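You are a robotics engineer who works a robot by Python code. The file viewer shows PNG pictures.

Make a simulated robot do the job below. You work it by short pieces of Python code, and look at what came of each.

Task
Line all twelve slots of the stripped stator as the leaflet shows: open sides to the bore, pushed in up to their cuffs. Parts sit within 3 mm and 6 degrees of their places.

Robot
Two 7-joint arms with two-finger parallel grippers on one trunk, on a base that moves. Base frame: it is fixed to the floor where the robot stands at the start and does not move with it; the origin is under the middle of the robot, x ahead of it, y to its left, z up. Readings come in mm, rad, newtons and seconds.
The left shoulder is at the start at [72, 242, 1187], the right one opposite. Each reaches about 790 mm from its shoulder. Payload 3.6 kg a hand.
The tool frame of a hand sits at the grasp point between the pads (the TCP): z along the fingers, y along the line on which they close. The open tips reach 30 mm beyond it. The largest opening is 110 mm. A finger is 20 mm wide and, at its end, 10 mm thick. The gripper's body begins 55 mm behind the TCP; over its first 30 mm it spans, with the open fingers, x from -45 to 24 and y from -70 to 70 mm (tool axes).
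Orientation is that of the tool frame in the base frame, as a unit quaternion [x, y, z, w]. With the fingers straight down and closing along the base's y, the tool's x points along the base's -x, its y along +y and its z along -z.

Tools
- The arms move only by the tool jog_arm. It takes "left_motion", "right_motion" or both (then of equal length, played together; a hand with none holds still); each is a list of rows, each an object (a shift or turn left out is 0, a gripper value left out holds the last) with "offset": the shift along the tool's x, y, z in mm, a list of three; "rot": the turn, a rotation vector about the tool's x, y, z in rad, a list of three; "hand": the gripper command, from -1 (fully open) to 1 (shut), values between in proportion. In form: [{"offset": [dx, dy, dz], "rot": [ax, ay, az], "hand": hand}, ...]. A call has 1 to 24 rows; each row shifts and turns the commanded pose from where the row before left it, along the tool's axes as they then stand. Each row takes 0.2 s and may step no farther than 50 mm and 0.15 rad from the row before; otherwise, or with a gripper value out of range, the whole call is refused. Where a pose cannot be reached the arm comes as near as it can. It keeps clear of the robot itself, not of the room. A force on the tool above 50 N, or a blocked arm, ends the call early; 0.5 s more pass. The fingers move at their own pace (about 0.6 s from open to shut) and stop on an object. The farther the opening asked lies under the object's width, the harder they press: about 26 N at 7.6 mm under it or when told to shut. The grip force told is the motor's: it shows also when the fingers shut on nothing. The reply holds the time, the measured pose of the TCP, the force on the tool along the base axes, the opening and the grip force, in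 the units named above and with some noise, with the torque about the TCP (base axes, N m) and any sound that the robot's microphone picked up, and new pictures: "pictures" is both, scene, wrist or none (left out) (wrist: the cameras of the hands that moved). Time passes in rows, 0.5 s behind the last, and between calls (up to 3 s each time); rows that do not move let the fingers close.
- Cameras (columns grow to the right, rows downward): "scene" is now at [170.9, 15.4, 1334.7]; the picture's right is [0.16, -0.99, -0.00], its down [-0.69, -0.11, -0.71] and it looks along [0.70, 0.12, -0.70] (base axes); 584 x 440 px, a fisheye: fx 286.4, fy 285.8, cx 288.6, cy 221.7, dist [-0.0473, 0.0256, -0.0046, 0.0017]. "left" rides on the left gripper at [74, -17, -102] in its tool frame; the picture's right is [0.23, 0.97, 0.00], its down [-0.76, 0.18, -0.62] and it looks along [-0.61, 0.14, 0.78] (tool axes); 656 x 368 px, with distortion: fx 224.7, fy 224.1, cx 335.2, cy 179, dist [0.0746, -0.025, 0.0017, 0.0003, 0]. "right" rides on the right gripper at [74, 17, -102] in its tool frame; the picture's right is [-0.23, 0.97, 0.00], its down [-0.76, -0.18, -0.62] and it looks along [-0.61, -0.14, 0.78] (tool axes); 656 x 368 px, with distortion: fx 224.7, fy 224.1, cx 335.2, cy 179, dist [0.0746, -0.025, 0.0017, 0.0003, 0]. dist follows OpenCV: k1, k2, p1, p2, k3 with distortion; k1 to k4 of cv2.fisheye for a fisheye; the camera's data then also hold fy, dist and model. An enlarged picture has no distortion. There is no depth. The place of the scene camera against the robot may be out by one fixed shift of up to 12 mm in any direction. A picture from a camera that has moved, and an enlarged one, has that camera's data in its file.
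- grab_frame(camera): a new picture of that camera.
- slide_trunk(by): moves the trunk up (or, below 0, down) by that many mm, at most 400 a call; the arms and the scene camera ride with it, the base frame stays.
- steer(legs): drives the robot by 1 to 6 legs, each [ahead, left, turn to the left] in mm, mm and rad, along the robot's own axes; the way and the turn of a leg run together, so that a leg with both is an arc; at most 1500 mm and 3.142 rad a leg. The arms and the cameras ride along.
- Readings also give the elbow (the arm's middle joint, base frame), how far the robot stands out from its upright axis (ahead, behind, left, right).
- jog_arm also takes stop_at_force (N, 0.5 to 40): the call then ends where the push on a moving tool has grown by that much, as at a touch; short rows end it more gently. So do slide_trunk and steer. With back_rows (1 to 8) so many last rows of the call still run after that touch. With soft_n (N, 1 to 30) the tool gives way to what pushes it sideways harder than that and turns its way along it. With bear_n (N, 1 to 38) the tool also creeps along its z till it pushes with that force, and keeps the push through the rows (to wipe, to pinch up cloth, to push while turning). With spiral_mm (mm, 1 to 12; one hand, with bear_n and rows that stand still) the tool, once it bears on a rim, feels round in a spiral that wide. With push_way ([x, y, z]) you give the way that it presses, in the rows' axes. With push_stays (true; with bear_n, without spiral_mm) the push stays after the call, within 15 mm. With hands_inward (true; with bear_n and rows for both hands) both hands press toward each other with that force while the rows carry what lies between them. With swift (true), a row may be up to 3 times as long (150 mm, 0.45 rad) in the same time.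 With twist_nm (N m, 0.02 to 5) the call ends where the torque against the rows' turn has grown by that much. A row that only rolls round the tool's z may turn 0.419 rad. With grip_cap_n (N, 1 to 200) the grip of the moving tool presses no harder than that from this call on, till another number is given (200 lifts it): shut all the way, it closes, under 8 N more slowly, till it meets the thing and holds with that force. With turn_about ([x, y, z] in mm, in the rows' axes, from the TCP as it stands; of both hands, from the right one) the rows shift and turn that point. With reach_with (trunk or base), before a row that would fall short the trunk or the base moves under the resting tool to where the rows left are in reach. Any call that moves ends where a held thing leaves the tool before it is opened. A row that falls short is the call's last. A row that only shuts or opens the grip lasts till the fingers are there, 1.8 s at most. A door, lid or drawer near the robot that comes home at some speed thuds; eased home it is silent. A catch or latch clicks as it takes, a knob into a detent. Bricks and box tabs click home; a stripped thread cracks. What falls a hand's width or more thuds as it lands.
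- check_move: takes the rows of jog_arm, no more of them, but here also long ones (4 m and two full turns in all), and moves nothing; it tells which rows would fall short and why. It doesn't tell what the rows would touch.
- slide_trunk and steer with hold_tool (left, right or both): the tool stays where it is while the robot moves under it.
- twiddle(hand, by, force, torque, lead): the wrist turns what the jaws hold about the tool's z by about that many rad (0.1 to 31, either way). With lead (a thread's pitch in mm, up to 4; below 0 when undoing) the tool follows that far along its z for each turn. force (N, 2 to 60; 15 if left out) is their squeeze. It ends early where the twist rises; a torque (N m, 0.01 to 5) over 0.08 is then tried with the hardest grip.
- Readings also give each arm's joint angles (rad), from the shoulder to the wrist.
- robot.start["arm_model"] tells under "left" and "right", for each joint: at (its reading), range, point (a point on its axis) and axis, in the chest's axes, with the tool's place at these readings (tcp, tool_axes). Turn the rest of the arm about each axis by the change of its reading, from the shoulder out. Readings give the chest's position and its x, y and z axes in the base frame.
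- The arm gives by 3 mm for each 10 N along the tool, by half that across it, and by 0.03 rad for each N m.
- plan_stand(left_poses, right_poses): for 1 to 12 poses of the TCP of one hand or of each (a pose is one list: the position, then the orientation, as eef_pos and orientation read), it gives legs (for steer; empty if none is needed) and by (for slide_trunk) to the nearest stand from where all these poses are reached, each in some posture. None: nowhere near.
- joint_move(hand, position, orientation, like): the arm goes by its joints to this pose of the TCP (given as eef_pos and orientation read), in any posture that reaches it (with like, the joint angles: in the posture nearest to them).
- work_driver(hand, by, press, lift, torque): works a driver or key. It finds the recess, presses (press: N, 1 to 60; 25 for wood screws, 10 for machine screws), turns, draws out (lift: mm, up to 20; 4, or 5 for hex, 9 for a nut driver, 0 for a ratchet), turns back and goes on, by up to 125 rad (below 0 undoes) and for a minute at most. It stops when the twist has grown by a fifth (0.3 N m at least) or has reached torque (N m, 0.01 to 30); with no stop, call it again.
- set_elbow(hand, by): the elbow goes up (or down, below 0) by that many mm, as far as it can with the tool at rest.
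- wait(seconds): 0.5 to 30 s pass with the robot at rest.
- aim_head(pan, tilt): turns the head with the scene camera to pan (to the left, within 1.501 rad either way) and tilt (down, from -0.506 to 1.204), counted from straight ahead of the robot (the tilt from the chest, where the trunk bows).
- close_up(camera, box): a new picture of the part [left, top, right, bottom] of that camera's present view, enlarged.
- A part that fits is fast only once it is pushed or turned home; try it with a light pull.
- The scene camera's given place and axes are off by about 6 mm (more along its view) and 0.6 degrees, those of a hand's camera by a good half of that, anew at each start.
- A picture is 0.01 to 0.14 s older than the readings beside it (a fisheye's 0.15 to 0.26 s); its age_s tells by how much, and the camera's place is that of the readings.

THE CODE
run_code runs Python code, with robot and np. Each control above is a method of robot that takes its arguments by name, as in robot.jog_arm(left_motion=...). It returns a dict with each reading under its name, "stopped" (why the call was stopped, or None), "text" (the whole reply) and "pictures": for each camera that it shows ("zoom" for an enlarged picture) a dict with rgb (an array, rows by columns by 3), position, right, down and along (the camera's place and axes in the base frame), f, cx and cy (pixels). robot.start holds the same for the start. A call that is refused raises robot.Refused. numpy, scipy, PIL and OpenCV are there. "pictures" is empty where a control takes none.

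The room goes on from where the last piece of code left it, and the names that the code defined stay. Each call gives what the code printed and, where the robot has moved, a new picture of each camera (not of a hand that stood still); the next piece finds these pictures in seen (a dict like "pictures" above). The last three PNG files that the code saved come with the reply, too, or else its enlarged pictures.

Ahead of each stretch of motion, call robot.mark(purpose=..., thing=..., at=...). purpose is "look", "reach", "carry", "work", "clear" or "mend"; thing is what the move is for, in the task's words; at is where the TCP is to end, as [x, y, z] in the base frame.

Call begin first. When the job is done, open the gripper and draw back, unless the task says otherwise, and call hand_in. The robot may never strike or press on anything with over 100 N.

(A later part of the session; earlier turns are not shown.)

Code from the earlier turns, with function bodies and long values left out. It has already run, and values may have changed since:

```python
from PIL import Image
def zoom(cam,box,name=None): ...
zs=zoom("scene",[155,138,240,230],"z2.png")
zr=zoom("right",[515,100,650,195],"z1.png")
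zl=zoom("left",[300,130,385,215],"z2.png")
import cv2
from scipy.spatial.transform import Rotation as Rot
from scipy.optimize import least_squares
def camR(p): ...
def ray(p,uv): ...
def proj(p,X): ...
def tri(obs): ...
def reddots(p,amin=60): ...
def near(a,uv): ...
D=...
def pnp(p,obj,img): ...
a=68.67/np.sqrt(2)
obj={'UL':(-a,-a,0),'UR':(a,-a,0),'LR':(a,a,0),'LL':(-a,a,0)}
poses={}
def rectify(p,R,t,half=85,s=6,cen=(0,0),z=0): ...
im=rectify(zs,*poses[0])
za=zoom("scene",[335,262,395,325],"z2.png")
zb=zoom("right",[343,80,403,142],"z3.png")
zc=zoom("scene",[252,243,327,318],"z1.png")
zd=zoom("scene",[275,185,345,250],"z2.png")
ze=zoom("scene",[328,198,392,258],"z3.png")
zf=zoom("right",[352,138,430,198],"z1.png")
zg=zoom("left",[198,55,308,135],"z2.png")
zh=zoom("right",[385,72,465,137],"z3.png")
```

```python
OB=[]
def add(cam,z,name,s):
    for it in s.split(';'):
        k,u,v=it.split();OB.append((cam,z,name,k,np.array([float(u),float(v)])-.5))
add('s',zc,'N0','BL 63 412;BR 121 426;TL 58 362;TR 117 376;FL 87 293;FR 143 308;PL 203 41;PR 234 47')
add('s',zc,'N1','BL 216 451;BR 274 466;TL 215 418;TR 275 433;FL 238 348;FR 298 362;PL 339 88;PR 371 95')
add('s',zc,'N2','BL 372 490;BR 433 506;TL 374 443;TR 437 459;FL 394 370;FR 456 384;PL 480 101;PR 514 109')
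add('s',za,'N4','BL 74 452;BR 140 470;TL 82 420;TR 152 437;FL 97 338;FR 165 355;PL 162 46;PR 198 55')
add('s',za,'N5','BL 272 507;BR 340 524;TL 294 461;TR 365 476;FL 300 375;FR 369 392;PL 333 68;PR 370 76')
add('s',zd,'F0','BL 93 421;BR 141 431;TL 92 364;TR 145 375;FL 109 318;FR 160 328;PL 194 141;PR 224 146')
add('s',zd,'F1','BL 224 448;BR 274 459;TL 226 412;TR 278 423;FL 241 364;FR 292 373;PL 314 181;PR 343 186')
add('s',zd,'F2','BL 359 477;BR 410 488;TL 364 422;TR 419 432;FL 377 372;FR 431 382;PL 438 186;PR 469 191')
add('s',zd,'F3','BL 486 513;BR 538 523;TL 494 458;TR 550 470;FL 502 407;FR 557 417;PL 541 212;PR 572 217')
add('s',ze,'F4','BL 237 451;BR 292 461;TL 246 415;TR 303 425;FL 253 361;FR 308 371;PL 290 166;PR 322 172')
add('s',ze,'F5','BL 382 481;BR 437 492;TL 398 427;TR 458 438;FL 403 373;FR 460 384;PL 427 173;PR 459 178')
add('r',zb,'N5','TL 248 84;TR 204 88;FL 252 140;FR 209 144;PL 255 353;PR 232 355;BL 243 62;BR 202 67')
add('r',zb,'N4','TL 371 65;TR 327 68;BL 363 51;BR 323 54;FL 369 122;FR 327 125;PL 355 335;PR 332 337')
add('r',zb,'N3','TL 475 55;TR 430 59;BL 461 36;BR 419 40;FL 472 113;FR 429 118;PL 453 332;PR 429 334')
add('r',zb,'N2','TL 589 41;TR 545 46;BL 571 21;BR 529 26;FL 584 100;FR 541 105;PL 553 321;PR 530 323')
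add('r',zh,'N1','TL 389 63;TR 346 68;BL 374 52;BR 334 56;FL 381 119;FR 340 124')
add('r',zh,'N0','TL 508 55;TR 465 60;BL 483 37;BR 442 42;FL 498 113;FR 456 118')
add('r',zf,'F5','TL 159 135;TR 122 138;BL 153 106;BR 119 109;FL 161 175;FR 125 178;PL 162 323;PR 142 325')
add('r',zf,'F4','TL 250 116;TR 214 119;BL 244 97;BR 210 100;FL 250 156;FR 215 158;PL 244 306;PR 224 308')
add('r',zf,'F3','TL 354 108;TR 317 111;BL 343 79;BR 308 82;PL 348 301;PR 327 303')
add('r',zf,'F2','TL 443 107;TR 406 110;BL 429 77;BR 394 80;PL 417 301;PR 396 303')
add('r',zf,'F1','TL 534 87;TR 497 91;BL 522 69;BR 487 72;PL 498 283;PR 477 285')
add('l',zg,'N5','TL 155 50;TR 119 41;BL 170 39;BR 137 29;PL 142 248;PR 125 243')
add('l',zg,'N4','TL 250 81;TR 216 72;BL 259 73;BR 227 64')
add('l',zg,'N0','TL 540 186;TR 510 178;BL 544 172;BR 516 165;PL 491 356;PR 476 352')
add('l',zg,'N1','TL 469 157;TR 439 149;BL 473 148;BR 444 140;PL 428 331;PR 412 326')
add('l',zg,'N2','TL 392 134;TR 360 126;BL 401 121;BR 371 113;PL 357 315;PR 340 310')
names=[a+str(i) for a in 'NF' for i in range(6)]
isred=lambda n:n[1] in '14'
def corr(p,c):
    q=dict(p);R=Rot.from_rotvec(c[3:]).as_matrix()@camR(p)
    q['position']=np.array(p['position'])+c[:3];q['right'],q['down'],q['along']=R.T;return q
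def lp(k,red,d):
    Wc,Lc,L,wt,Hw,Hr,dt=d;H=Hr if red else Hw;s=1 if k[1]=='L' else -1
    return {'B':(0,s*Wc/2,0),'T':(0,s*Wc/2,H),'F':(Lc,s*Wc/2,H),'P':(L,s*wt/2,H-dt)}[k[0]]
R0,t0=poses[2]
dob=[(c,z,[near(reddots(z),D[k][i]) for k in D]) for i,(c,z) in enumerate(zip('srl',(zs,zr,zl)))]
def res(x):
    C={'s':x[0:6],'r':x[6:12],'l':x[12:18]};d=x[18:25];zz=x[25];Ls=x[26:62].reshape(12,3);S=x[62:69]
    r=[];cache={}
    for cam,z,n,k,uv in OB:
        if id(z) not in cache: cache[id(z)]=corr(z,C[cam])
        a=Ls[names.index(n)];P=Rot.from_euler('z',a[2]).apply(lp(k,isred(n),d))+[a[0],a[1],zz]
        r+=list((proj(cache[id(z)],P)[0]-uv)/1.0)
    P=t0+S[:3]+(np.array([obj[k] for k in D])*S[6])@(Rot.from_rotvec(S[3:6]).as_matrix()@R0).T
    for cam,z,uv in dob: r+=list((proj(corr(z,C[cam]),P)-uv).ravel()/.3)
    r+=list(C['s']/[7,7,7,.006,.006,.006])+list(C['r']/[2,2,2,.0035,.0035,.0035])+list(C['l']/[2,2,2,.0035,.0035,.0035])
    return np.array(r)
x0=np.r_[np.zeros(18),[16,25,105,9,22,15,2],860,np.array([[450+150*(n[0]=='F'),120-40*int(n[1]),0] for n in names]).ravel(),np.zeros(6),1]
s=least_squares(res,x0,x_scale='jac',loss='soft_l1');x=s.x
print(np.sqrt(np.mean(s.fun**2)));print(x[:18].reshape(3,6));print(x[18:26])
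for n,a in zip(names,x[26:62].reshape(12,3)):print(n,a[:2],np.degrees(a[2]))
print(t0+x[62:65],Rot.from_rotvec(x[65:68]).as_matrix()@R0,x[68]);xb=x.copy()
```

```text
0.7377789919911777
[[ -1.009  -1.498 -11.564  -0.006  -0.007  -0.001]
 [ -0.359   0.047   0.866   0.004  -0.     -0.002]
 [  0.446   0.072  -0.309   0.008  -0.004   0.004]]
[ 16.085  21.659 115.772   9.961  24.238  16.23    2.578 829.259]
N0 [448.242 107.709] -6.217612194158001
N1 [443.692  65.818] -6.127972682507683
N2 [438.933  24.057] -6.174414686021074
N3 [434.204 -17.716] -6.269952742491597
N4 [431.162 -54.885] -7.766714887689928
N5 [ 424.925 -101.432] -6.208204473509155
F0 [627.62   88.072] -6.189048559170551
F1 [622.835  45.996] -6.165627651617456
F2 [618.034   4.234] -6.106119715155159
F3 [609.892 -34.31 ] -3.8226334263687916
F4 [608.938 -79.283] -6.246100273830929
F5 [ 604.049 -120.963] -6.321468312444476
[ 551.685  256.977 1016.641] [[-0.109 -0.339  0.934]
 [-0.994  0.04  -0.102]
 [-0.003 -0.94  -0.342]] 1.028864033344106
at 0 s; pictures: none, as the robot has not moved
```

```python
AM=robot.start['arm_model']
def rodr(a,t):
    K=np.array([[0,-a[2],a[1]],[a[2],0,-a[0]],[-a[1],a[0],0]]);return np.eye(3)+np.sin(t)*K+(1-np.cos(t))*K@K
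class Arm:
    def __init__(s,h):
        m=AM[h];s.at=np.array(m['at']);s.lim=np.array(m['range']);s.pt=np.array(m['point']);s.ax=np.array(m['axis']);s.ax/=np.linalg.norm(s.ax,axis=1)[:,None]
        s.tcp=np.array(m['tcp']);u,_,vt=np.linalg.svd(np.array(m['tool_axes']).T);s.R=u@vt
    def fk(s,q,ch):
        R,t=ch[0].copy(),ch[1].copy();P=[];A=[]
        for i in range(7):
            P.append(R@s.pt[i]+t);A.append(R@s.ax[i]);Q=rodr(s.ax[i],q[i]-s.at[i]);t=t+R@(s.pt[i]-Q@s.pt[i]);R=R@Q
        return R@s.R,R@s.tcp+t,np.array(P),np.array(A)
    def ik(s,R,t,q,ch,it=60,ns=0.15):
        q=np.array(q,float);mid=s.lim.mean(1);hr=(s.lim[:,1]-s.lim[:,0])/2
        for k in range(it):
            r,p,P,A=s.fk(q,ch);e=np.r_[(t-p)/300,Rot.from_matrix(R@r.T).as_rotvec()]
            J=np.r_[np.cross(A,p-P).T/300,A.T];Ji=J.T@np.linalg.inv(J@J.T+1e-4*np.eye(6))
            dq=Ji@e
            if k<it-4: dq+=(np.eye(7)-Ji@J)@(-ns*((q-mid)/hr)**3)
            dq*=min(1,.3/np.abs(dq).max());q=np.clip(q+dq,s.lim[:,0],s.lim[:,1])
        r,p,P,A=s.fk(q,ch);return q,np.linalg.norm(t-p)+300*Rot.from_matrix(R@r.T).magnitude(),P
AL=Arm('left');AR=Arm('right')
def chest(r):
    u,_,vt=np.linalg.svd(np.array(r['chest axes']).T);return u@vt,np.array(r['chest position'],float)
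st=robot.start;ch0=chest(st)
r_,p_,P_,_=AL.fk(st['left_joint angles'],ch0);print(r_,p_,P_)
print(np.linalg.norm(P_[3]-P_[1]),np.linalg.norm(P_[5]-P_[3]),np.linalg.norm(p_-P_[5]))
RS=Rot.from_rotvec(xb[65:68]).as_matrix()@R0;tS=t0+xb[62:65]
LP={n:(Rot.from_euler('z',a[2]).as_matrix(),np.array([a[0],a[1],xb[25]])) for n,a in zip(names,xb[26:62].reshape(12,3))}
# liner frame: x along to the tip, y left, z open side; origin cuff rear bottom
def grasp(th,l=8,h=10,d=22):
    th=np.radians(th);z=np.array([np.cos(th),0,-np.sin(th)]);x=np.array([np.sin(th),0,np.cos(th)])
    return np.c_[x,np.cross(z,x),z],np.array([l,0,h])-d*z
def mul(A,B): return A[0]@B[0],A[0]@B[1]+A[1]
def inv(A): return A[0].T,-A[0].T@A[1]
def slot(phi,red,out=0):
    # phi: roll of the liner about its axis; 0 = bottom slot, +90 = left slot
    Rl=np.c_[RS[:,2],-RS[:,0],-RS[:,1]]@Rot.from_euler('x',phi,degrees=True).as_matrix()
    return Rl,tS+Rl@np.array([-21.6-out,0,-(61.5 if red else 69.5)])
def interp(A,B,u):
    return Rot.from_rotvec(u*Rot.from_matrix(B[0]@A[0].T).as_rotvec()).as_matrix()@A[0],A[1]+u*(B[1]-A[1])
for d in ([0,0,0],[0,-100,-50],[-40,-150,-80]):
    ch=(ch0[0],ch0[1]+d);print('stand',d)
    q0=np.array([.8,.5,-.5,1.5,0,.5,0])
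    for n in ['N0','N5','F0','F5']:
        q,e,P=AL.ik(*mul(LP[n],grasp(30)),q0,ch);print(n,q,round(e,1),P[3].round(),P[5].round())
    for sg in (1,-1):
        q=q0
        for phi in range(15,180,30):
            q,e,P=AL.ik(*mul(slot(sg*phi,0,110),grasp(30)),q,ch);q2,e2,P2=AL.ik(*mul(slot(sg*phi,0,0),grasp(30)),q,ch)
            print(sg*phi,q.round(2),round(e,1),P[3].round(),P[5].round(),'|',q2.round(2),round(e2,1))
```

```text
[[-1.    -0.001 -0.001]
 [-0.001  1.    -0.002]
 [ 0.001 -0.002 -1.   ]] [ 298.963  177.521 1365.381] [[  71.724  173.6   1186.087]
 [  71.724  241.6   1186.087]
 [ 108.97   299.508 1249.572]
 [ 205.699  411.729 1412.611]
 [ 244.324  346.814 1473.056]
 [ 299.169  177.794 1555.367]
 [ 299.081  177.702 1500.397]]
313.3787963811519 289.5545889230387 189.98644688322213
stand [0, 0, 0]
N0 [ 0.635  0.648 -1.341  2.161  0.078 -1.599 -1.292] 0.0 [203. 407. 955.] [274. 127. 945.]
N5 [ 0.611 -0.032 -1.408  1.694  0.026 -1.84  -1.265] 0.0 [215. 203. 910.] [250. -82. 945.]
F0 [ 1.063  0.442 -1.443  1.546  0.25  -1.174 -1.387] 0.0 [ 308.  349. 1010.] [453. 107. 945.]
F5 [ 1.032 -0.185 -1.42   1.029  0.174 -1.297 -1.345] 0.0 [308. 156. 999.] [ 430. -102.  945.]
15 [ 1.47  1.37 -1.43  2.51 -2.86  1.71  0.51] 75.1 [ 161.  541. 1168.] [ 307.  291. 1160.] | [ 1.56  1.12 -1.61  2.23 -2.86  1.5   0.55] 9.5
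45 [ 2.51  1.04 -2.57  2.51 -2.86  1.73  0.55] 102.6 [ 210.  502. 1292.] [ 312.  263. 1165.] | [ 2.2   0.87 -2.42  2.26 -2.86  1.52  0.58] 68.6
75 [ 2.64  0.63 -2.57  2.51 -2.86  1.83  0.5 ] 152.8 [ 249.  414. 1379.] [ 310.  201. 1192.] | [ 2.38  0.53 -2.57  2.29 -2.86  1.62  0.51] 114.1
105 [ 2.72 -0.08 -2.57  2.51 -2.86  1.8   0.8 ] 286.9 [ 260.  200. 1433.] [ 275.  113. 1157.] | [ 2.48  0.14 -2.57  2.37 -2.86  1.72  0.46] 233.6
135 [ 2.71 -0.4  -2.57  2.51 -2.86  1.88  0.76] 359.4 [ 245.  105. 1408.] [ 250.   93. 1119.] | [ 2.55 -0.4  -2.57  2.51 -2.86  1.72  0.65] 385.3
165 [ 2.7  -0.4  -2.57  2.51 -2.86  2.02  0.48] 406.1 [ 248.  105. 1407.] [ 250.   93. 1117.] | [ 2.56 -0.4  -2.57  2.51 -2.86  1.83  0.34] 417.7
-15 [ 1.14  1.45 -1.08  2.51 -2.62  1.32  0.96] 61.5 [ 132.  548. 1163.] [ 301.  314. 1161.] | [ 1.24  1.16 -1.24  2.21 -2.65  1.25  0.87] 0.0
-45 [ 0.8   1.54 -0.81  2.51 -2.47  0.87  1.49] 48.0 [ 107.  553. 1173.] [ 293.  332. 1150.] | [ 0.89  1.16 -0.87  2.2  -2.47  0.99  1.2 ] 0.0
-75 [ 0.91  1.6  -1.03  2.51 -2.7   0.47  2.3 ] 40.5 [  94.  554. 1185.] [ 284.  343. 1130.] | [ 0.5   1.01 -0.44  2.19 -2.39  0.83  1.47] 0.0
-105 [ 2.67  1.79 -2.57  2.51 -2.86  0.39  2.91] 136.9 [  61.  549. 1128.] [ 280.  362. 1158.] | [ 0.27  0.65 -0.1   2.19 -2.39  0.84  1.59] 0.0
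-135 [ 2.94  2.51 -2.57  2.51 -2.54  0.67  2.34] 230.4 [ 11. 438. 949.] [ 244.  396. 1116.] | [ 2.97  2.37 -2.57  2.43 -2.86  0.56  2.66] 381.8
-165 [ 2.97  2.57 -2.57  2.51 -2.86  0.7   2.97] 238.3 [ 15. 425. 938.] [ 244.  395. 1114.] | [ 2.97  2.57 -2.57  2.43 -2.86  0.7   2.91] 321.9
stand [0, -100, -50]
N0 [ 0.766  1.046 -1.356  2.379  0.172 -1.435 -1.26 ] 0.0 [182. 397. 992.] [274. 127. 945.]
N5 [ 0.687  0.273 -1.381  2.123  0.251 -2.024 -1.23 ] 0.0 [235. 198. 875.] [250. -82. 945.]
F0 [ 1.178  0.753 -1.472  1.759  0.368 -1.072 -1.451] 0.0 [ 286.  334. 1012.] [453. 107. 945.]
F5 [ 1.134  0.186 -1.453  1.534  0.405 -1.481 -1.309] 0.0 [334. 171. 967.] [ 430. -102.  945.]
15 [ 0.91  1.81 -0.73  2.49 -2.38  1.2   0.34] 0.0 [  49.  449. 1190.] [ 279.  275. 1164.] | [ 1.23  1.37 -1.07  2.17 -2.61  1.4   0.18] 0.0
45 [ 0.49  1.92 -0.42  2.51 -2.75  1.28  0.2 ] 29.4 [  65.  439. 1235.] [ 280.  263. 1155.] | [-0.43  2.1   0.28  2.22 -2.79  1.13  0.48] 0.0
75 [ 0.11  2.3  -0.31  2.51 -2.86  1.32  0.39] 163.2 [ 107.  381. 1335.] [ 284.  258. 1141.] | [-0.42  2.47  0.03  2.27 -2.86  1.24  0.59] 132.7
105 [-0.56  2.57 -0.22  2.51 -2.86  1.98  0.75] 531.0 [ 261.  317. 1314.] [ 272.  234. 1037.] | [-0.52  2.57 -0.05  2.41 -2.86  1.6   0.46] 384.5
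135 [-1.15  2.57 -0.12  2.51 -2.86  2.76  0.49] 768.8 [ 330.  314. 1179.] [195. 216. 942.] | [-0.68  2.57 -0.01  2.51 -2.86  2.05  0.13] 612.0
165 [-1.15  2.57 -0.06  2.51 -2.86  2.86  0.23] 839.6 [ 331.  313. 1179.] [203. 204. 943.] | [-0.96  2.57  0.06  2.51 -2.86  2.56 -0.22] 837.4
-15 [ 0.89  1.88 -0.76  2.44 -1.97  0.86  0.65] 0.0 [  35.  445. 1207.] [ 281.  299. 1164.] | [ 1.05  1.4  -0.88  2.12 -2.25  1.16  0.51] 0.0
-45 [ 0.84  1.95 -0.81  2.39 -1.48  0.49  0.81] 0.0 [  25.  439. 1223.] [ 279.  320. 1153.] | [ 0.82  1.43 -0.67  2.09 -1.92  0.86  0.83] 0.0
-75 [ 0.97  1.94 -1.    2.38 -0.82  0.26  0.66] 0.0 [  16.  441. 1208.] [ 274.  333. 1133.] | [ 0.53  1.43 -0.44  2.07 -1.61  0.53  1.13] 0.0
-105 [ 1.42  1.9  -1.44  2.4  -0.13  0.13  0.39] 0.0 [   4.  447. 1161.] [ 266.  333. 1110.] | [ 1.14  1.52 -1.2   2.09 -0.51  0.06  0.75] 0.0
-135 [ 2.15  1.95 -2.09  2.44 -0.02 -0.06  0.7 ] 0.0 [  -7.  440. 1084.] [ 257.  322. 1091.] | [ 1.16  1.51 -1.29  2.12 -1.1  -0.34  1.95] 0.0
-165 [ 1.72  1.87 -1.83  2.49 -0.71 -0.58  2.12] 0.0 [   5.  448. 1128.] [ 251.  302. 1079.] | [ 0.83  1.47 -0.98  2.17 -0.7  -0.66  2.14] 0.0
stand [-40, -150, -80]
N0 [ 0.972  1.203 -1.395  2.325  0.275 -1.198 -1.336] 0.0 [ 137.  372. 1016.] [274. 127. 945.]
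N5 [ 0.947  0.461 -1.439  2.21   0.488 -1.994 -1.113] 0.0 [244. 204. 906.] [250. -82. 945.]
F0 [ 1.321  0.818 -1.529  1.646  0.472 -0.876 -1.587] 0.0 [ 249.  299. 1017.] [453. 107. 945.]
F5 [ 1.254  0.311 -1.465  1.546  0.499 -1.359 -1.381] 0.0 [307. 159. 972.] [ 430. -102.  945.]
15 [ 1.01  1.74 -0.72  2.25 -2.21  1.24  0.04] 0.0 [  19.  402. 1145.] [ 279.  275. 1164.] | [ 1.39  1.35 -1.13  1.93 -2.43  1.34 -0.04] 0.0
45 [ 0.52  1.92 -0.39  2.32 -2.51  1.13  0.  ] 0.0 [  21.  389. 1206.] [ 272.  254. 1152.] | [-0.38  2.09  0.27  1.99 -2.55  0.93  0.29] 0.0
75 [ 0.49  1.92 -0.42  2.38 -2.86  1.22 -0.22] 36.3 [  24.  389. 1205.] [ 264.  243. 1133.] | [-0.39  2.16  0.19  2.05 -2.86  1.08  0.16] 57.3
105 [ 0.26  2.16 -0.39  2.49 -2.86  1.27 -0.16] 254.5 [  40.  357. 1273.] [ 243.  224. 1115.] | [-0.43  2.57 -0.15  2.18 -2.86  1.28  0.5 ] 325.1
135 [-0.84  2.57 -0.29  2.51 -2.86  2.36  0.45] 757.6 [ 262.  269. 1224.] [187. 197. 954.] | [-0.54  2.57 -0.16  2.41 -2.86  1.72  0.17] 591.7
165 [-1.15  2.57 -0.26  2.51 -2.86  2.84  0.2 ] 888.9 [ 287.  268. 1149.] [138. 192. 913.] | [-0.73  2.57 -0.1   2.51 -2.86  2.18 -0.2 ] 809.5
-15 [ 0.95  1.8  -0.7   2.18 -1.78  1.    0.31] 0.0 [  10.  400. 1158.] [ 281.  299. 1164.] | [ 1.26  1.36 -0.98  1.87 -2.08  1.2   0.24] 0.0
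-45 [ 0.88  1.86 -0.72  2.14 -1.27  0.72  0.46] 0.0 [   1.  396. 1173.] [ 279.  320. 1153.] | [ 1.06  1.37 -0.79  1.83 -1.74  1.    0.52] 0.0
-75 [ 0.98  1.86 -0.89  2.13 -0.77  0.52  0.51] 0.0 [  -7.  397. 1166.] [ 274.  333. 1133.] | [ 0.91  1.4  -0.7   1.82 -1.36  0.71  0.79] 0.0
-105 [ 1.15  1.85 -1.11  2.15 -0.13  0.33  0.39] 0.0 [ -14.  399. 1150.] [ 266.  333. 1110.] | [ 0.95  1.45 -0.85  1.84 -0.77  0.35  0.87] 0.0
-135 [ 1.5   1.84 -1.45  2.21  0.91  0.2  -0.18] 0.0 [ -20.  400. 1121.] [ 257.  322. 1091.] | [ 1.06  1.47 -1.04  1.89  1.01  0.16 -0.35] 0.0
-165 [ 0.91  1.89 -1.02  2.28  1.87  0.6  -0.82] 0.0 [  -8.  396. 1169.] [ 251.  302. 1079.] | [ 0.96  1.45 -0.97  1.96  2.08  0.42 -1.1 ] 0.0
at 0 s; pictures: none, as the robot has not moved
```

```python
def ikb(A,R,t,q,ch,it=8,ns=0.05,qref=None):
    # tracking IK that freezes joints at their limits
    q=np.array(q,float);mid=A.lim.mean(1);hr=(A.lim[:,1]-A.lim[:,0])/2
    for k in range(it):
        r,p,P,Ax=A.fk(q,ch);e=np.r_[(t-p)/300,Rot.from_matrix(R@r.T).as_rotvec()]
        J=np.r_[np.cross(Ax,p-P).T/300,Ax.T];free=np.ones(7)
        g=-ns*((q-mid)/hr)**7 if k<it-2 else np.zeros(7)
        if qref is not None and k<it-2: g=g+.05*(qref-q)*np.array([1,1,1,0,0,0,0])
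        for _ in range(3):
            Jf=J*free;Ji=Jf.T@np.linalg.inv(Jf@Jf.T+1e-4*np.eye(6));dq=(Ji@e+(np.eye(7)-Ji@Jf)@g)*free
            dq*=min(1,.2/(np.abs(dq).max()+1e-9));bad=(q+dq<A.lim[:,0])|(q+dq>A.lim[:,1])
            if not bad.any():break
            free[bad]=0
        q=np.clip(q+dq,A.lim[:,0],A.lim[:,1])
    r,p,P,_=A.fk(q,ch);return q,np.linalg.norm(t-p)+300*Rot.from_matrix(R@r.T).magnitude(),P
def marg(A,q): return min((q-A.lim[:,0]).min(),(A.lim[:,1]-q).min())
def Rx(d): return Rot.from_euler('x',d,degrees=True).as_matrix()
def trial(A,ch,n,phi,th=30,q0=np.array([.9,.7,-1.2,1.9,.2,-1.4,-1.2])):
    G=grasp(th);q,e,P=A.ik(*mul(LP[n],G),q0,ch,it=25,ns=.02);qp=q.copy()
    a=mul((LP[n][0],LP[n][1]+[0,0,60]),G);B=slot(phi,0,110);b=mul(B,G);B0=slot(0,0,110);mm=9;em=0
    for u in np.linspace(0,1,20):
        R=interp(LP[n],B0,u)[0]@Rx(u*phi)@G[0];q,e,P=ikb(A,R,a[1]+u*(b[1]-a[1]),q,ch);mm=min(mm,marg(A,q));em=max(em,e)
    q1=q.copy()
    for o in (80,40,0):
        q,e,P2=ikb(A,*mul(slot(phi,0,o),G),q,ch);mm=min(mm,marg(A,q));em=max(em,e)
    return qp,q1,q,mm,em,P[3]
for d in ([-120,-100,-80],[-100,-30,-80],[-100,-200,-80]):
    ch=(ch0[0],ch0[1]+d);print('stand',d,AL.ik(*mul(LP['F5'],grasp(30)),[.9,.7,-1.2,1.9,.2,-1.4,-1.2],ch)[:2])
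    for phi in (-225,-195,-165,-135,-105,-75,-45,-15,15,45,75,105,135,165):
        qp,q1,q2,mm,em,el=trial(AL,ch,'N2',phi);print(phi,q1.round(2),q2.round(2),round(mm,2),round(em,1),el.round())
```

```text
stand [-120, -100, -80] (array([ 1.286, -0.002, -1.356,  0.956,  0.426, -1.041, -1.646]), np.float64(1.4361319730385022e-13))
-225 [ 0.71 -0.09  0.49  2.22  0.53 -1.34  0.71] [ 0.77 -0.05  0.38  1.81  0.31 -0.92  0.66] 0.29 0.0 [141. 126. 857.]
-195 [ 0.53  0.28  0.34  2.19  0.77 -1.08  0.42] [ 0.68  0.22  0.2   1.78  0.62 -0.74  0.21] 0.32 0.0 [ 89. 236. 841.]
-165 [ 0.4   0.73  0.18  2.14  0.97 -0.72  0.06] [ 0.67  0.64 -0.11  1.73  0.93 -0.49 -0.18] 0.34 0.0 [ 37. 353. 891.]
-135 [ 0.4   1.32 -0.15  2.08  1.09 -0.22 -0.31] [ 1.06  1.11 -0.87  1.68  1.55 -0.11 -0.92] 0.33 0.0 [  -0.  443. 1035.]
-105 [ 0.86  1.47 -0.65  2.03  1.98 -0.34 -1.46] [ 1.    1.04 -0.67  1.63  1.9  -0.57 -1.54] 0.32 0.0 [   2.  450. 1084.]
-75 [ 1.01  1.43 -0.72  1.99  1.97 -0.73 -1.68] [ 1.11  1.04 -0.75  1.59  1.88 -0.88 -1.78] 0.31 0.0 [  13.  448. 1083.]
-45 [ 1.16  1.39 -0.8   1.99  1.88 -1.08 -1.85] [ 1.22  1.03 -0.84  1.59  1.77 -1.15 -1.98] 0.3 0.0 [  28.  445. 1083.]
-15 [ 1.28  1.35 -0.88  2.02  1.75 -1.38 -2.02] [ 1.3   1.02 -0.92  1.62  1.61 -1.37 -2.18] 0.29 0.0 [  42.  441. 1084.]
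15 [ 1.36  1.32 -0.97  2.07  1.57 -1.59 -2.24] [ 1.36  1.01 -1.01  1.67  1.39 -1.5  -2.4 ] 0.29 0.0 [  52.  438. 1086.]
45 [ 1.43  1.31 -1.08  2.13  1.32 -1.69 -2.51] [ 1.43  1.02 -1.16  1.72  1.13 -1.53 -2.66] 0.29 0.0 [  56.  437. 1089.]
75 [ 1.53  1.33 -1.27  2.18  1.   -1.65 -2.83] [ 1.57  1.05 -1.41  1.77  0.83 -1.45 -2.9 ] 0.1 0.0 [  53.  438. 1096.]
105 [ 2.49  1.27 -2.44  2.22  0.63 -1.44 -2.97] [ 2.18  0.97 -2.3   1.8   0.54 -1.27 -2.84] 0.03 0.0 [  45.  435. 1167.]
135 [ 2.4   1.14 -2.54  2.19  0.25 -1.54 -3.  ] [ 2.27  0.92 -2.51  1.81  0.17 -1.22 -3.  ] 0.0 57.4 [  79.  418. 1180.]
165 [ 2.17  1.15 -2.54  1.89 -0.56 -1.32 -2.92] [ 2.13  0.91 -2.54  1.59 -0.49 -1.11 -2.92] 0.03 151.3 [  89.  420. 1147.]
stand [-100, -30, -80] (array([ 1.283, -0.21 , -1.351,  0.777,  0.371, -1.066, -1.601]), np.float64(6.72688149177056e-13))
-225 [ 0.64 -0.3   0.35  2.36  0.33 -1.35  0.7 ] [ 0.69 -0.16  0.24  1.95  0.1  -0.96  0.82] 0.1 0.0 [140. 129. 855.]
-195 [ 0.54 -0.    0.27  2.35  0.61 -1.22  0.37] [ 0.64  0.01  0.17  1.94  0.44 -0.83  0.24] 0.16 0.0 [117. 219. 828.]
-165 [ 0.46  0.4   0.15  2.32  0.85 -1.03  0.08] [ 0.62  0.34 -0.    1.91  0.76 -0.73 -0.16] 0.2 0.0 [ 87. 338. 843.]
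-135 [ 0.45  0.79  0.03  2.27  1.09 -0.84 -0.32] [ 0.69  0.66 -0.23  1.87  1.09 -0.65 -0.61] 0.24 0.0 [ 64. 434. 906.]
-105 [ 0.54  1.08 -0.15  2.23  1.39 -0.79 -0.81] [ 0.81  0.81 -0.4   1.83  1.41 -0.79 -1.1 ] 0.25 0.0 [ 57. 485. 978.]
-75 [ 0.74  1.18 -0.33  2.19  1.61 -1.01 -1.22] [ 0.93  0.85 -0.49  1.8   1.55 -1.08 -1.44] 0.24 0.0 [  66.  497. 1016.]
-45 [ 0.94  1.19 -0.49  2.18  1.69 -1.34 -1.48] [ 1.05  0.87 -0.6   1.79  1.56 -1.37 -1.69] 0.23 0.0 [  82.  496. 1034.]
-15 [ 1.12  1.17 -0.65  2.19  1.68 -1.65 -1.7 ] [ 1.15  0.87 -0.72  1.8   1.49 -1.61 -1.92] 0.22 0.0 [ 100.  491. 1046.]
15 [ 1.25  1.15 -0.81  2.22  1.6  -1.91 -1.92] [ 1.24  0.87 -0.86  1.83  1.35 -1.77 -2.16] 0.22 0.0 [ 113.  487. 1057.]
45 [ 1.35  1.14 -0.97  2.27  1.42 -2.05 -2.21] [ 1.34  0.9  -1.04  1.87  1.14 -1.82 -2.45] 0.22 0.0 [ 120.  485. 1067.]
75 [ 1.47  1.16 -1.18  2.32  1.14 -2.04 -2.58] [ 1.49  0.94 -1.32  1.91  0.89 -1.75 -2.73] 0.2 0.0 [ 118.  488. 1080.]
105 [ 1.7   1.21 -1.54  2.35  0.78 -1.88 -2.96] [ 1.77  0.96 -1.75  1.94  0.61 -1.62 -2.96] 0.04 0.0 [ 109.  494. 1105.]
135 [ 2.41  1.05 -2.46  2.36  0.49 -1.77 -2.99] [ 2.25  0.81 -2.46  1.95  0.38 -1.49 -2.94] 0.0 21.4 [ 119.  473. 1198.]
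165 [ 2.35  0.79 -2.56  2.35  0.45 -2.06 -3.  ] [ 2.17  0.72 -2.56  1.85  0.02 -1.55 -3.  ] 0.0 104.7 [ 172.  423. 1222.]
stand [-100, -200, -80] (array([ 1.234,  0.34 , -1.339,  1.345,  0.471, -1.096, -1.642]), np.float64(4.2768513935979594e-13))
-225 [-0.61  1.46  0.76  2.09  2.85  0.81 -1.07] [-0.79  1.98  0.57  1.72  2.55  0.91 -0.41] 0.01 0.0 [ -23.  354. 1081.]
-195 [-0.43  1.38  0.6   2.04  2.69  0.44 -1.28] [-0.71  2.04  0.37  1.67  2.09  0.9  -0.39] 0.17 0.0 [ -31.  351. 1057.]
-165 [-0.32  1.33  0.55  1.96  2.47  0.03 -1.34] [ 0.7   1.14 -0.41  1.6   2.27 -0.06 -1.29] 0.04 0.0 [ -33.  348. 1042.]
-135 [ 2.71  1.75 -2.49  1.88  2.84 -0.32 -1.93] [ 0.87  1.21 -0.62  1.52  2.73 -0.37 -1.95] 0.01 60.6 [ -29.  352. 1062.]
-105 [ 1.85  1.65 -1.68  1.82  2.85 -0.57 -2.2 ] [ 1.28  1.29 -1.11  1.46  2.77 -0.6  -2.23] 0.01 8.8 [ -23.  355. 1103.]
-75 [ 1.25  1.63 -1.04  1.8   2.56 -0.79 -2.25] [ 1.25  1.25 -0.98  1.43  2.38 -0.89 -2.21] 0.25 0.0 [ -15.  355. 1116.]
-45 [ 1.29  1.59 -1.    1.81  2.25 -1.03 -2.31] [ 1.31  1.22 -0.98  1.44  2.1  -1.1  -2.34] 0.24 0.0 [  -5.  354. 1113.]
-15 [ 1.34  1.57 -1.01  1.86  1.96 -1.21 -2.44] [ 1.35  1.21 -1.01  1.49  1.82 -1.24 -2.51] 0.24 0.0 [   2.  353. 1111.]
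15 [ 1.38  1.55 -1.04  1.93  1.66 -1.31 -2.63] [ 1.38  1.21 -1.06  1.57  1.51 -1.29 -2.71] 0.24 0.0 [   5.  353. 1110.]
45 [ 1.4   1.56 -1.1   2.01  1.32 -1.32 -2.87] [ 1.42  1.23 -1.16  1.65  1.18 -1.26 -2.93] 0.07 0.0 [   4.  353. 1110.]
75 [ 2.57  1.5  -2.4   2.1   0.87 -1.32 -2.91] [ 2.26  1.19 -2.3   1.71  0.79 -0.99 -2.89] 0.06 37.2 [  15.  351. 1123.]
105 [ 2.5   1.44 -2.51  2.09  0.36 -1.26 -2.99] [ 2.32  1.17 -2.46  1.74  0.35 -0.96 -2.97] 0.01 67.8 [  28.  349. 1129.]
135 [ 2.3   1.51 -2.45  1.9  -0.49 -0.9  -2.99] [ 2.21  1.17 -2.45  1.67 -0.22 -0.92 -2.99] 0.02 104.5 [  15.  352. 1107.]
165 [ 0.19  1.68 -0.34  1.89 -0.98 -0.71 -2.99] [-0.62  2.26  0.07  1.67 -0.46 -1.11 -2.77] 0.01 97.0 [  -2.  353. 1131.]
at 0 s; pictures: none, as the robot has not moved
```

```python
robot.mark(purpose="reach",thing="stand for the liners and the stator",at=[191,87,1286])
r=robot.steer(legs=[[-110,-90,0]]);print(r['text'])
r=robot.slide_trunk(by=-80);print(r['text']);last=r
```

```text
clock: 1.6
left_eef_pos: [192.6, 88.9, 1364.0]
left_orientation: [-0.001, 1.0, -0.001, -0.001]
left_force: [0.1, -0.2, -0.3]
left_wrist_torque: [-0.05, 0.01, -0.01]
left_width: 109.9
left_gripper_force: 0.1
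left_joint angles: [2.756, 0.667, -1.6, 1.709, -1.737, 2.674, -3.007]
left_elbow: [97.3, 319.0, 1414.7]
right_eef_pos: [215.5, -218.0, 1275.2]
right_orientation: [0.0, 1.0, -0.001, -0.002]
right_force: [0.2, 0.2, -0.4]
right_wrist_torque: [-0.03, 0.07, -0.02]
right_width: 110.0
right_gripper_force: 0.0
right_joint angles: [2.402, 0.606, -1.389, 1.922, -1.698, 2.365, -2.541]
right_elbow: [171.6, -488.4, 1364.8]
trunk travel left (down, up): [-303.0, 460.0]
robot x, y, heading: [-108.8, -92.0, -0.004]
stands out: [383.0, 319.0, 478.0, 460.0]
chest position: [-55.9, -89.6, 1190.8]
chest axes: [[0.9893, -0.0001, -0.146], [-0.0001, 1.0, -0.0009], [0.146, 0.0009, 0.9893]]
head pan, tilt: [0.164, 0.777]
clock: 3.1
left_eef_pos: [189.8, 86.8, 1286.8]
left_orientation: [0.001, 1.0, -0.001, 0.002]
left_force: [0.2, -1.1, -0.7]
left_wrist_torque: [0.0, -0.02, -0.03]
left_width: 109.9
left_gripper_force: 0.0
left_joint angles: [2.887, 0.693, -1.585, 1.773, -1.646, 2.644, -2.927]
left_elbow: [112.0, 329.7, 1334.1]
right_eef_pos: [212.2, -219.3, 1197.0]
right_orientation: [-0.002, 1.0, -0.001, 0.002]
right_force: [-0.9, -0.5, 0.6]
right_wrist_torque: [0.04, -0.02, -0.02]
right_width: 110.0
right_gripper_force: 0.0
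right_joint angles: [2.505, 0.618, -1.344, 1.995, -1.621, 2.342, -2.443]
right_elbow: [191.8, -493.7, 1286.1]
trunk travel left (down, up): [-223.0, 540.0]
robot x, y, heading: [-108.6, -91.9, -0.004]
stands out: [383.0, 319.0, 482.0, 466.0]
chest position: [-29.6, -89.8, 1110.7]
chest axes: [[0.9747, 0.0, -0.2236], [0.0001, 1.0, 0.0001], [0.2236, -0.0001, 0.9747]]
head pan, tilt: [0.164, 0.777]
at 3 s; pictures: scene, right, left
```

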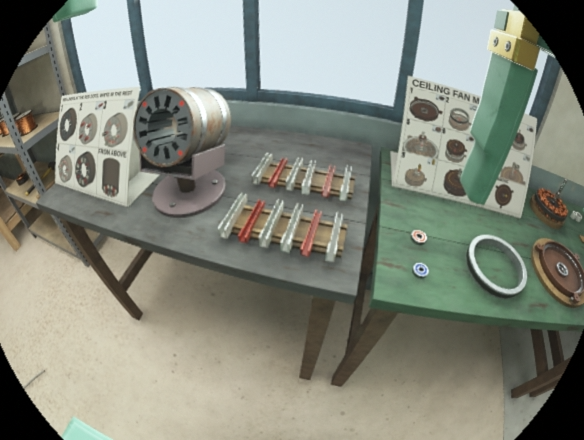

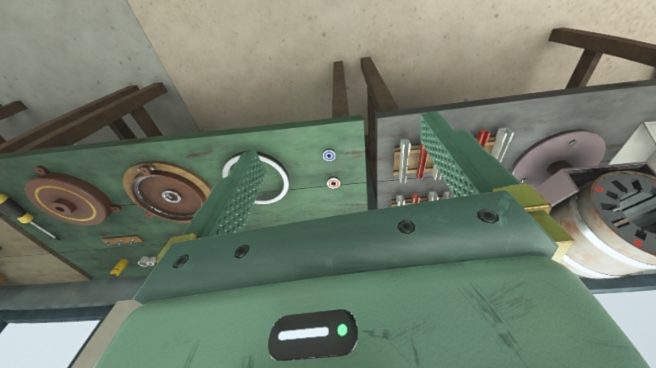

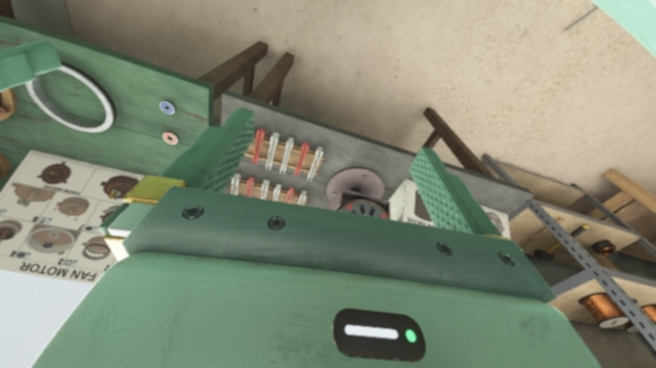

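```python
for i in range(3):
    g=robot.grab_frame(camera='left');print(g['text'][:300]);p=g['pictures']['left'];print(p['position'],p['along'])
print(seen['left']['position'],seen['scene']['position'])
s1=zoom('scene',[128,80,215,172])
s2=zoom('scene',[210,180,290,260]);s3=zoom('scene',[275,190,355,270]);s4=zoom('scene',[243,140,310,205]);s5=zoom('scene',[295,148,362,212])
zz=zoom('scene',[420,0,584,215],'z1.png')
zq=zoom('right',[400,95,590,270],'z2.png')
r1=zoom('right',[560,160,656,260],'z3.png')
l1=zoom('left',[245,115,335,205])
```

```text
taken
[ 115.4   69.9 1387.2] [ 0.608  0.14  -0.781]
taken
[ 115.4   69.9 1387.2] [ 0.608  0.14  -0.781]
taken
[ 115.4   69.9 1387.2] [ 0.608  0.14  -0.781]
[ 115.4   69.9 1387.2] [  97.1  -75.  1253. ]
at 3 s; pictures: z1.png, z2.png, z3.png
```

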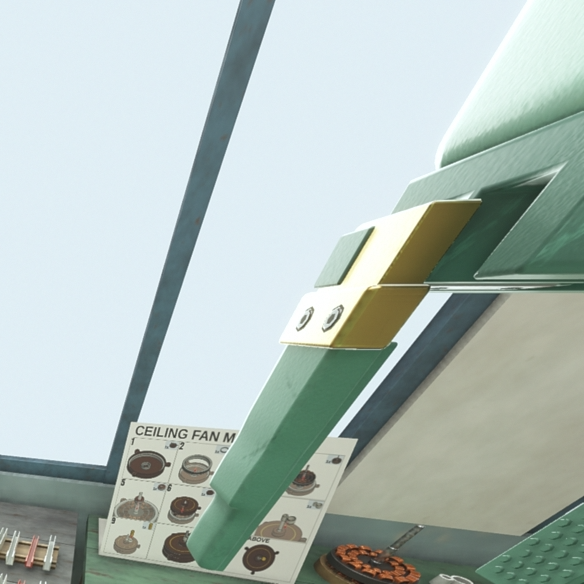

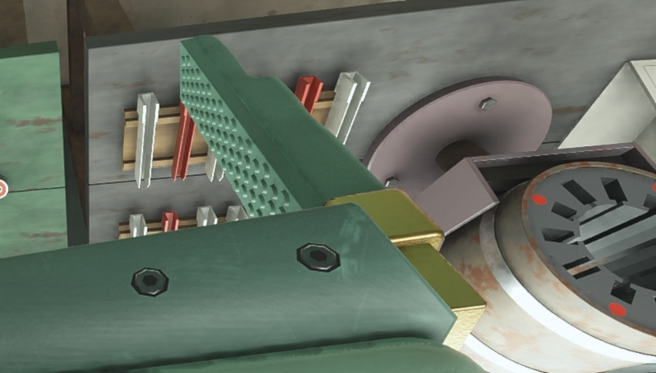

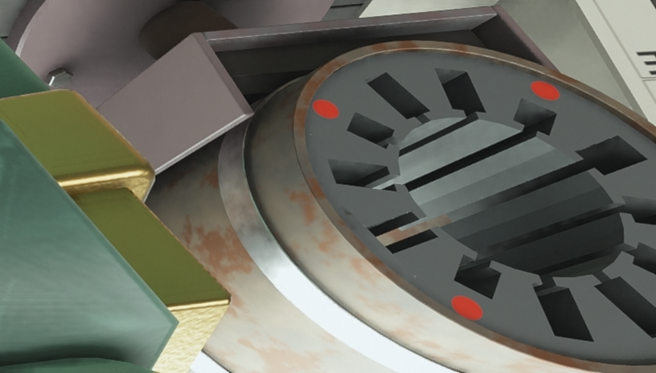

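```python
def pose(r,h='left'): return Rot.from_quat(r[h+'_orientation']).as_matrix(),np.array(r[h+'_eef_pos'],float)
Tr=pose(last,'right')
def grid(im,half,s,cen,step=10):
    im=im.copy()
    for v in range(-200,201,step):
        u=int((v-cen[0]+half)*s);w=int((v-cen[1]+half)*s)
        if 0<=u<im.shape[1]: cv2.line(im,(u,0),(u,im.shape[0]),(255,255,0),1);cv2.putText(im,str(v),(u+2,12),0,.4,(0,0,255),1)
        if 0<=w<im.shape[0]: cv2.line(im,(0,w),(im.shape[1],w),(255,255,0),1);cv2.putText(im,str(v),(2,w-2),0,.4,(0,0,255),1)
    return im
im=rectify(zq,Tr[0][:,[1,2,0]],Tr[1],half=55,s=7,cen=(60,-10),z=10);Image.fromarray(grid(im,55,7,(60,-10))).save('z1.png')
ch=chest(last);qn=np.array(last['left_joint angles'])
print(mul(inv(pose(last)),(camR(seen['left']),seen['left']['position'])))
Rv=Rot.from_euler('z',-3,degrees=True).as_matrix()@grasp(18)[0];tv=np.array([350,90,1080.])
qv,e,P=AL.ik(Rv,tv,[1.1,1.2,-1.0,2.3,1.0,-1.3,-1.6],ch,it=30,ns=.02);print(qv,e,P[3])
for u in np.linspace(0,1,11):
    R,p,P,_=AL.fk(qn+u*(qv-qn),ch);print(round(u,1),p.round(),R[:,2].round(2),R[:,0].round(2),P[5].round())
```

```text
(array([[ 0.229, -0.763, -0.605],
       [ 0.973,  0.179,  0.143],
       [-0.   , -0.622,  0.783]]), array([  73.964,  -17.249, -100.663]))
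[ 1.414  0.872 -1.004  2.513  1.243 -2.313 -0.991] 123.6124170944449 [ 198.916  374.97  1039.237]
0.0 [ 188.   88. 1287.] [ 0. -0. -1.] [-1. -0. -0.] [ 187.   88. 1477.]
0.1 [ 217.   44. 1255.] [ 0.01 -0.21 -0.98] [-0.98  0.19 -0.05] [ 215.   85. 1441.]
0.2 [ 221.  -17. 1242.] [-0.08 -0.52 -0.85] [-0.96  0.26 -0.07] [ 236.   82. 1404.]
0.3 [ 215.  -71. 1258.] [-0.19 -0.8  -0.57] [-0.97  0.23  0.  ] [ 251.   81. 1366.]
0.4 [ 223. -102. 1295.] [-0.2  -0.97 -0.17] [-0.97  0.16  0.2 ] [ 260.   82. 1328.]
0.5 [ 262. -103. 1328.] [-0.01 -0.98  0.19] [-0.87  0.11  0.49] [ 265.   83. 1292.]
0.6 [ 325.  -79. 1329.] [ 0.32 -0.87  0.38] [-0.64  0.1   0.76] [ 264.   86. 1257.]
0.7 [ 387.  -37. 1286.] [ 0.67 -0.67  0.32] [-0.33  0.12  0.94] [ 260.   90. 1224.]
0.8 [ 423.   16. 1210.] [ 0.91 -0.41  0.09] [-0.03  0.15  0.99] [ 251.   94. 1194.]
0.9 [ 424.   73. 1129.] [ 0.97 -0.14 -0.19] [0.21 0.14 0.97] [ 239.   99. 1166.]
1.0 [ 399.  128. 1069.] [ 0.92  0.12 -0.37] [0.37 0.06 0.93] [ 224.  105. 1141.]
at 3 s; pictures: z1.png
```

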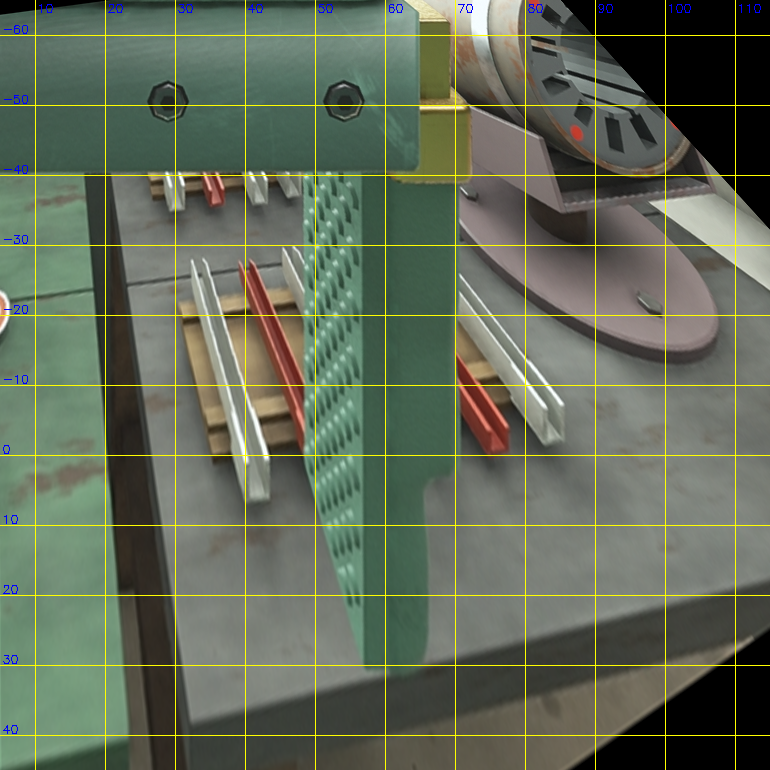

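```python
Rv=Rot.from_euler('z',8,degrees=True).as_matrix()@grasp(28)[0];tv=np.array([445,100,1040.])
qv,e,P=AL.ik(Rv,tv,[1.1,1.2,-1.0,2.3,1.0,-1.3,-1.6],ch,it=30,ns=.02);print(qv,e,P[3])
for u in np.linspace(0,1,11):
    R,p,P,_=AL.fk(qn+u*(qv-qn),ch);print(round(u,1),p.round(),R[:,2].round(2),R[:,0].round(2),P[5].round())
# body depth of the gripper and leaflet position
print(tri([(zl,(526,12)),(robot.start['pictures']['scene'],(156,255))]))
print(tri([(seen['scene'],(139,87)),(robot.start['pictures']['scene'],(160,126))]))
print(tri([(seen['scene'],(356,301)),(robot.start['pictures']['scene'],(392,355))]))
```

```text
[ 1.428  0.741 -1.076  2.297  1.189 -2.22  -1.077] 7.945291080820691e-13 [ 225.303  343.577 1030.422]
0.0 [ 188.   88. 1287.] [ 0. -0. -1.] [-1. -0. -0.] [ 187.   88. 1477.]
0.1 [ 220.   42. 1258.] [ 0.01 -0.21 -0.98] [-0.98  0.18 -0.05] [ 219.   82. 1444.]
0.2 [ 230.  -20. 1246.] [-0.08 -0.52 -0.85] [-0.96  0.25 -0.07] [ 245.   78. 1408.]
0.3 [ 231.  -77. 1262.] [-0.18 -0.8  -0.58] [-0.98  0.22  0.  ] [ 265.   74. 1371.]
0.4 [ 246. -112. 1298.] [-0.18 -0.96 -0.19] [-0.97  0.14  0.19] [ 280.   71. 1334.]
0.5 [ 291. -117. 1329.] [ 0.   -0.99  0.17] [-0.87  0.08  0.48] [ 291.   70. 1297.]
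0.6 [ 359.  -96. 1328.] [ 0.33 -0.87  0.36] [-0.65  0.07  0.76] [ 296.   69. 1260.]
0.7 [ 427.  -57. 1282.] [ 0.68 -0.67  0.3 ] [-0.33  0.09  0.94] [ 297.   70. 1225.]
0.8 [ 468.   -7. 1200.] [ 0.91 -0.41  0.05] [-0.    0.12  0.99] [ 295.   71. 1191.]
0.9 [ 470.   48. 1111.] [ 0.96 -0.14 -0.25] [0.27 0.12 0.96] [ 288.   74. 1159.]
1.0 [ 445.  100. 1040.] [ 0.87  0.12 -0.47] [0.46 0.07 0.88] [ 279.   77. 1129.]
(array([492.887, 381.034, 854.539]), array([1.16, 1.16]))
(array([ 669.567,  391.706, 1091.769]), array([1.618, 1.618]))
(array([ 362.126, -154.968,  811.69 ]), array([1.746, 1.746]))
at 3 s; pictures: none, as the robot has not moved
```

```python
for y,yaw in ((150,0),(170,-5)):
    Rv=Rot.from_euler('z',yaw,degrees=True).as_matrix()@grasp(28)[0];tv=np.array([435,y,1050.])
    qv,e,P=AL.ik(Rv,tv,[1.1,1.2,-1.0,2.3,1.0,-1.3,-1.6],ch,it=30,ns=.02);print(qv,e,P[3])
    p0=pose(last)[1];d=(tv-p0)/np.linalg.norm(tv-p0)
    for u in np.linspace(.2,.8,7):
        R,p,P,_=AL.fk(qn+u*(qv-qn),ch);print(round(u,1),p.round(),R[:,2].round(2),np.linalg.norm(np.cross(p-p0,d)).round())
```

```text
[ 1.379  1.017 -0.966  2.373  1.137 -1.801 -1.423] 3.1899441666740844e-13 [ 164.742  404.677 1046.972]
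0.2 [ 223.    2. 1247.] [-0.1  -0.5  -0.86] 93.0
0.3 [ 223.  -43. 1260.] [-0.2  -0.77 -0.6 ] 136.0
0.4 [ 235.  -70. 1293.] [-0.21 -0.95 -0.24] 164.0
0.5 [ 274.  -72. 1325.] [-0.06 -0.99  0.13] 183.0
0.6 [ 335.  -49. 1332.] [ 0.24 -0.91  0.35] 198.0
0.7 [ 401.   -9. 1298.] [ 0.58 -0.73  0.35] 196.0
0.8 [ 448.   41. 1226.] [ 0.85 -0.51  0.14] 161.0
[ 1.338  1.145 -0.922  2.364  1.118 -1.548 -1.621] 6.538940262448192e-13 [ 131.873  426.377 1055.984]
0.2 [ 220.   14. 1247.] [-0.12 -0.5  -0.86] 83.0
0.3 [ 222.  -26. 1259.] [-0.22 -0.76 -0.61] 119.0
0.4 [ 234.  -49. 1290.] [-0.23 -0.94 -0.26] 143.0
0.5 [ 271.  -48. 1321.] [-0.09 -0.99  0.1 ] 161.0
0.6 [ 330.  -25. 1329.] [ 0.19 -0.92  0.33] 179.0
0.7 [ 394.   15. 1299.] [ 0.53 -0.76  0.36] 183.0
0.8 [ 443.   64. 1231.] [ 0.81 -0.55  0.18] 155.0
at 3 s; pictures: none, as the robot has not moved
```

```python
def brief(r):
    print('t',r['clock'],'stop',r['stopped'],'pos',r['left_eef_pos'],'F',r['left_force'],'T',r['left_wrist_torque'],'w',r['left_width'],r['left_gripper_force'],'q',r['left_joint angles'],'chest',r['chest position'])
robot.mark(purpose="reach",thing="first red liner",at=list(tv))
last=robot.joint_move(hand='left',position=list(tv),orientation=list(Rot.from_matrix(Rv).as_quat()),like=list(qv));brief(last)
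```

```text
t 8.8 stop None pos [435.7, 169.4, 1050.7] F [-0.6, 0.1, 0.6] T [0.03, -0.01, -0.01] w 109.9 0.0 q [1.358, 1.155, -0.944, 2.37, 1.115, -1.538, -1.609] chest [-28.7, -90.4, 1110.5]
at 9 s; pictures: scene, left
```

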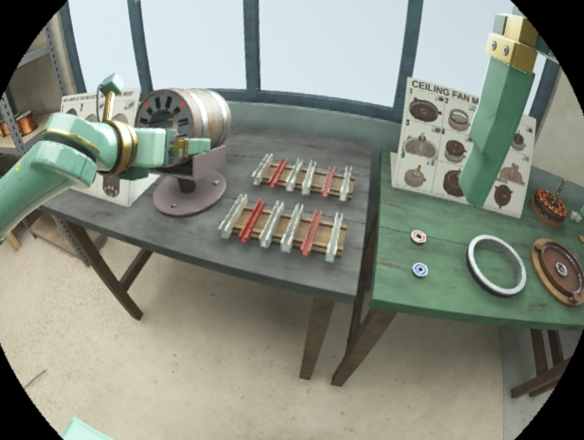

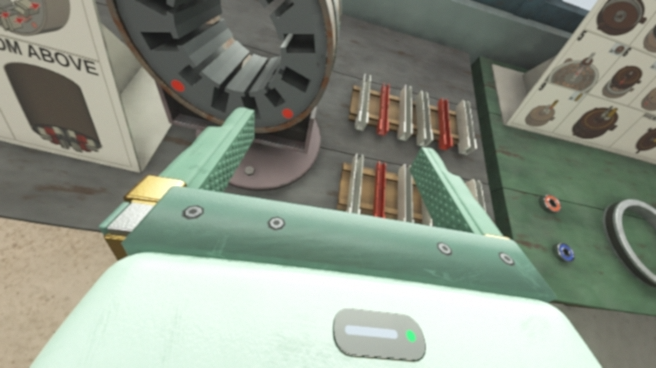

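```python
v2=dict(r=last,pics=[zoom('left',[130,0,345,135],'z1.png'),zoom('left',[345,68,425,145]),zoom('left',[400,80,482,160]),zoom('left',[335,148,425,225],'z2.png')])
hs=zoom('scene',[40,60,220,210],'z3.png')
T=pose(last)
im=rectify(hs,np.c_[T[0][:,2],-T[0][:,0],T[0][:,1]],T[1]+[1,1.5,11.5],half=140,s=3.5,cen=(-90,-20),z=0);Image.fromarray(grid(im,140,3.5,(-90,-20),20)).save('z4.png')
fing=[zoom('left',[150,100,270,200]),zoom('left',[400,140,510,240])]
```

```text
at 9 s; pictures: z2.png, z3.png, z4.png
```

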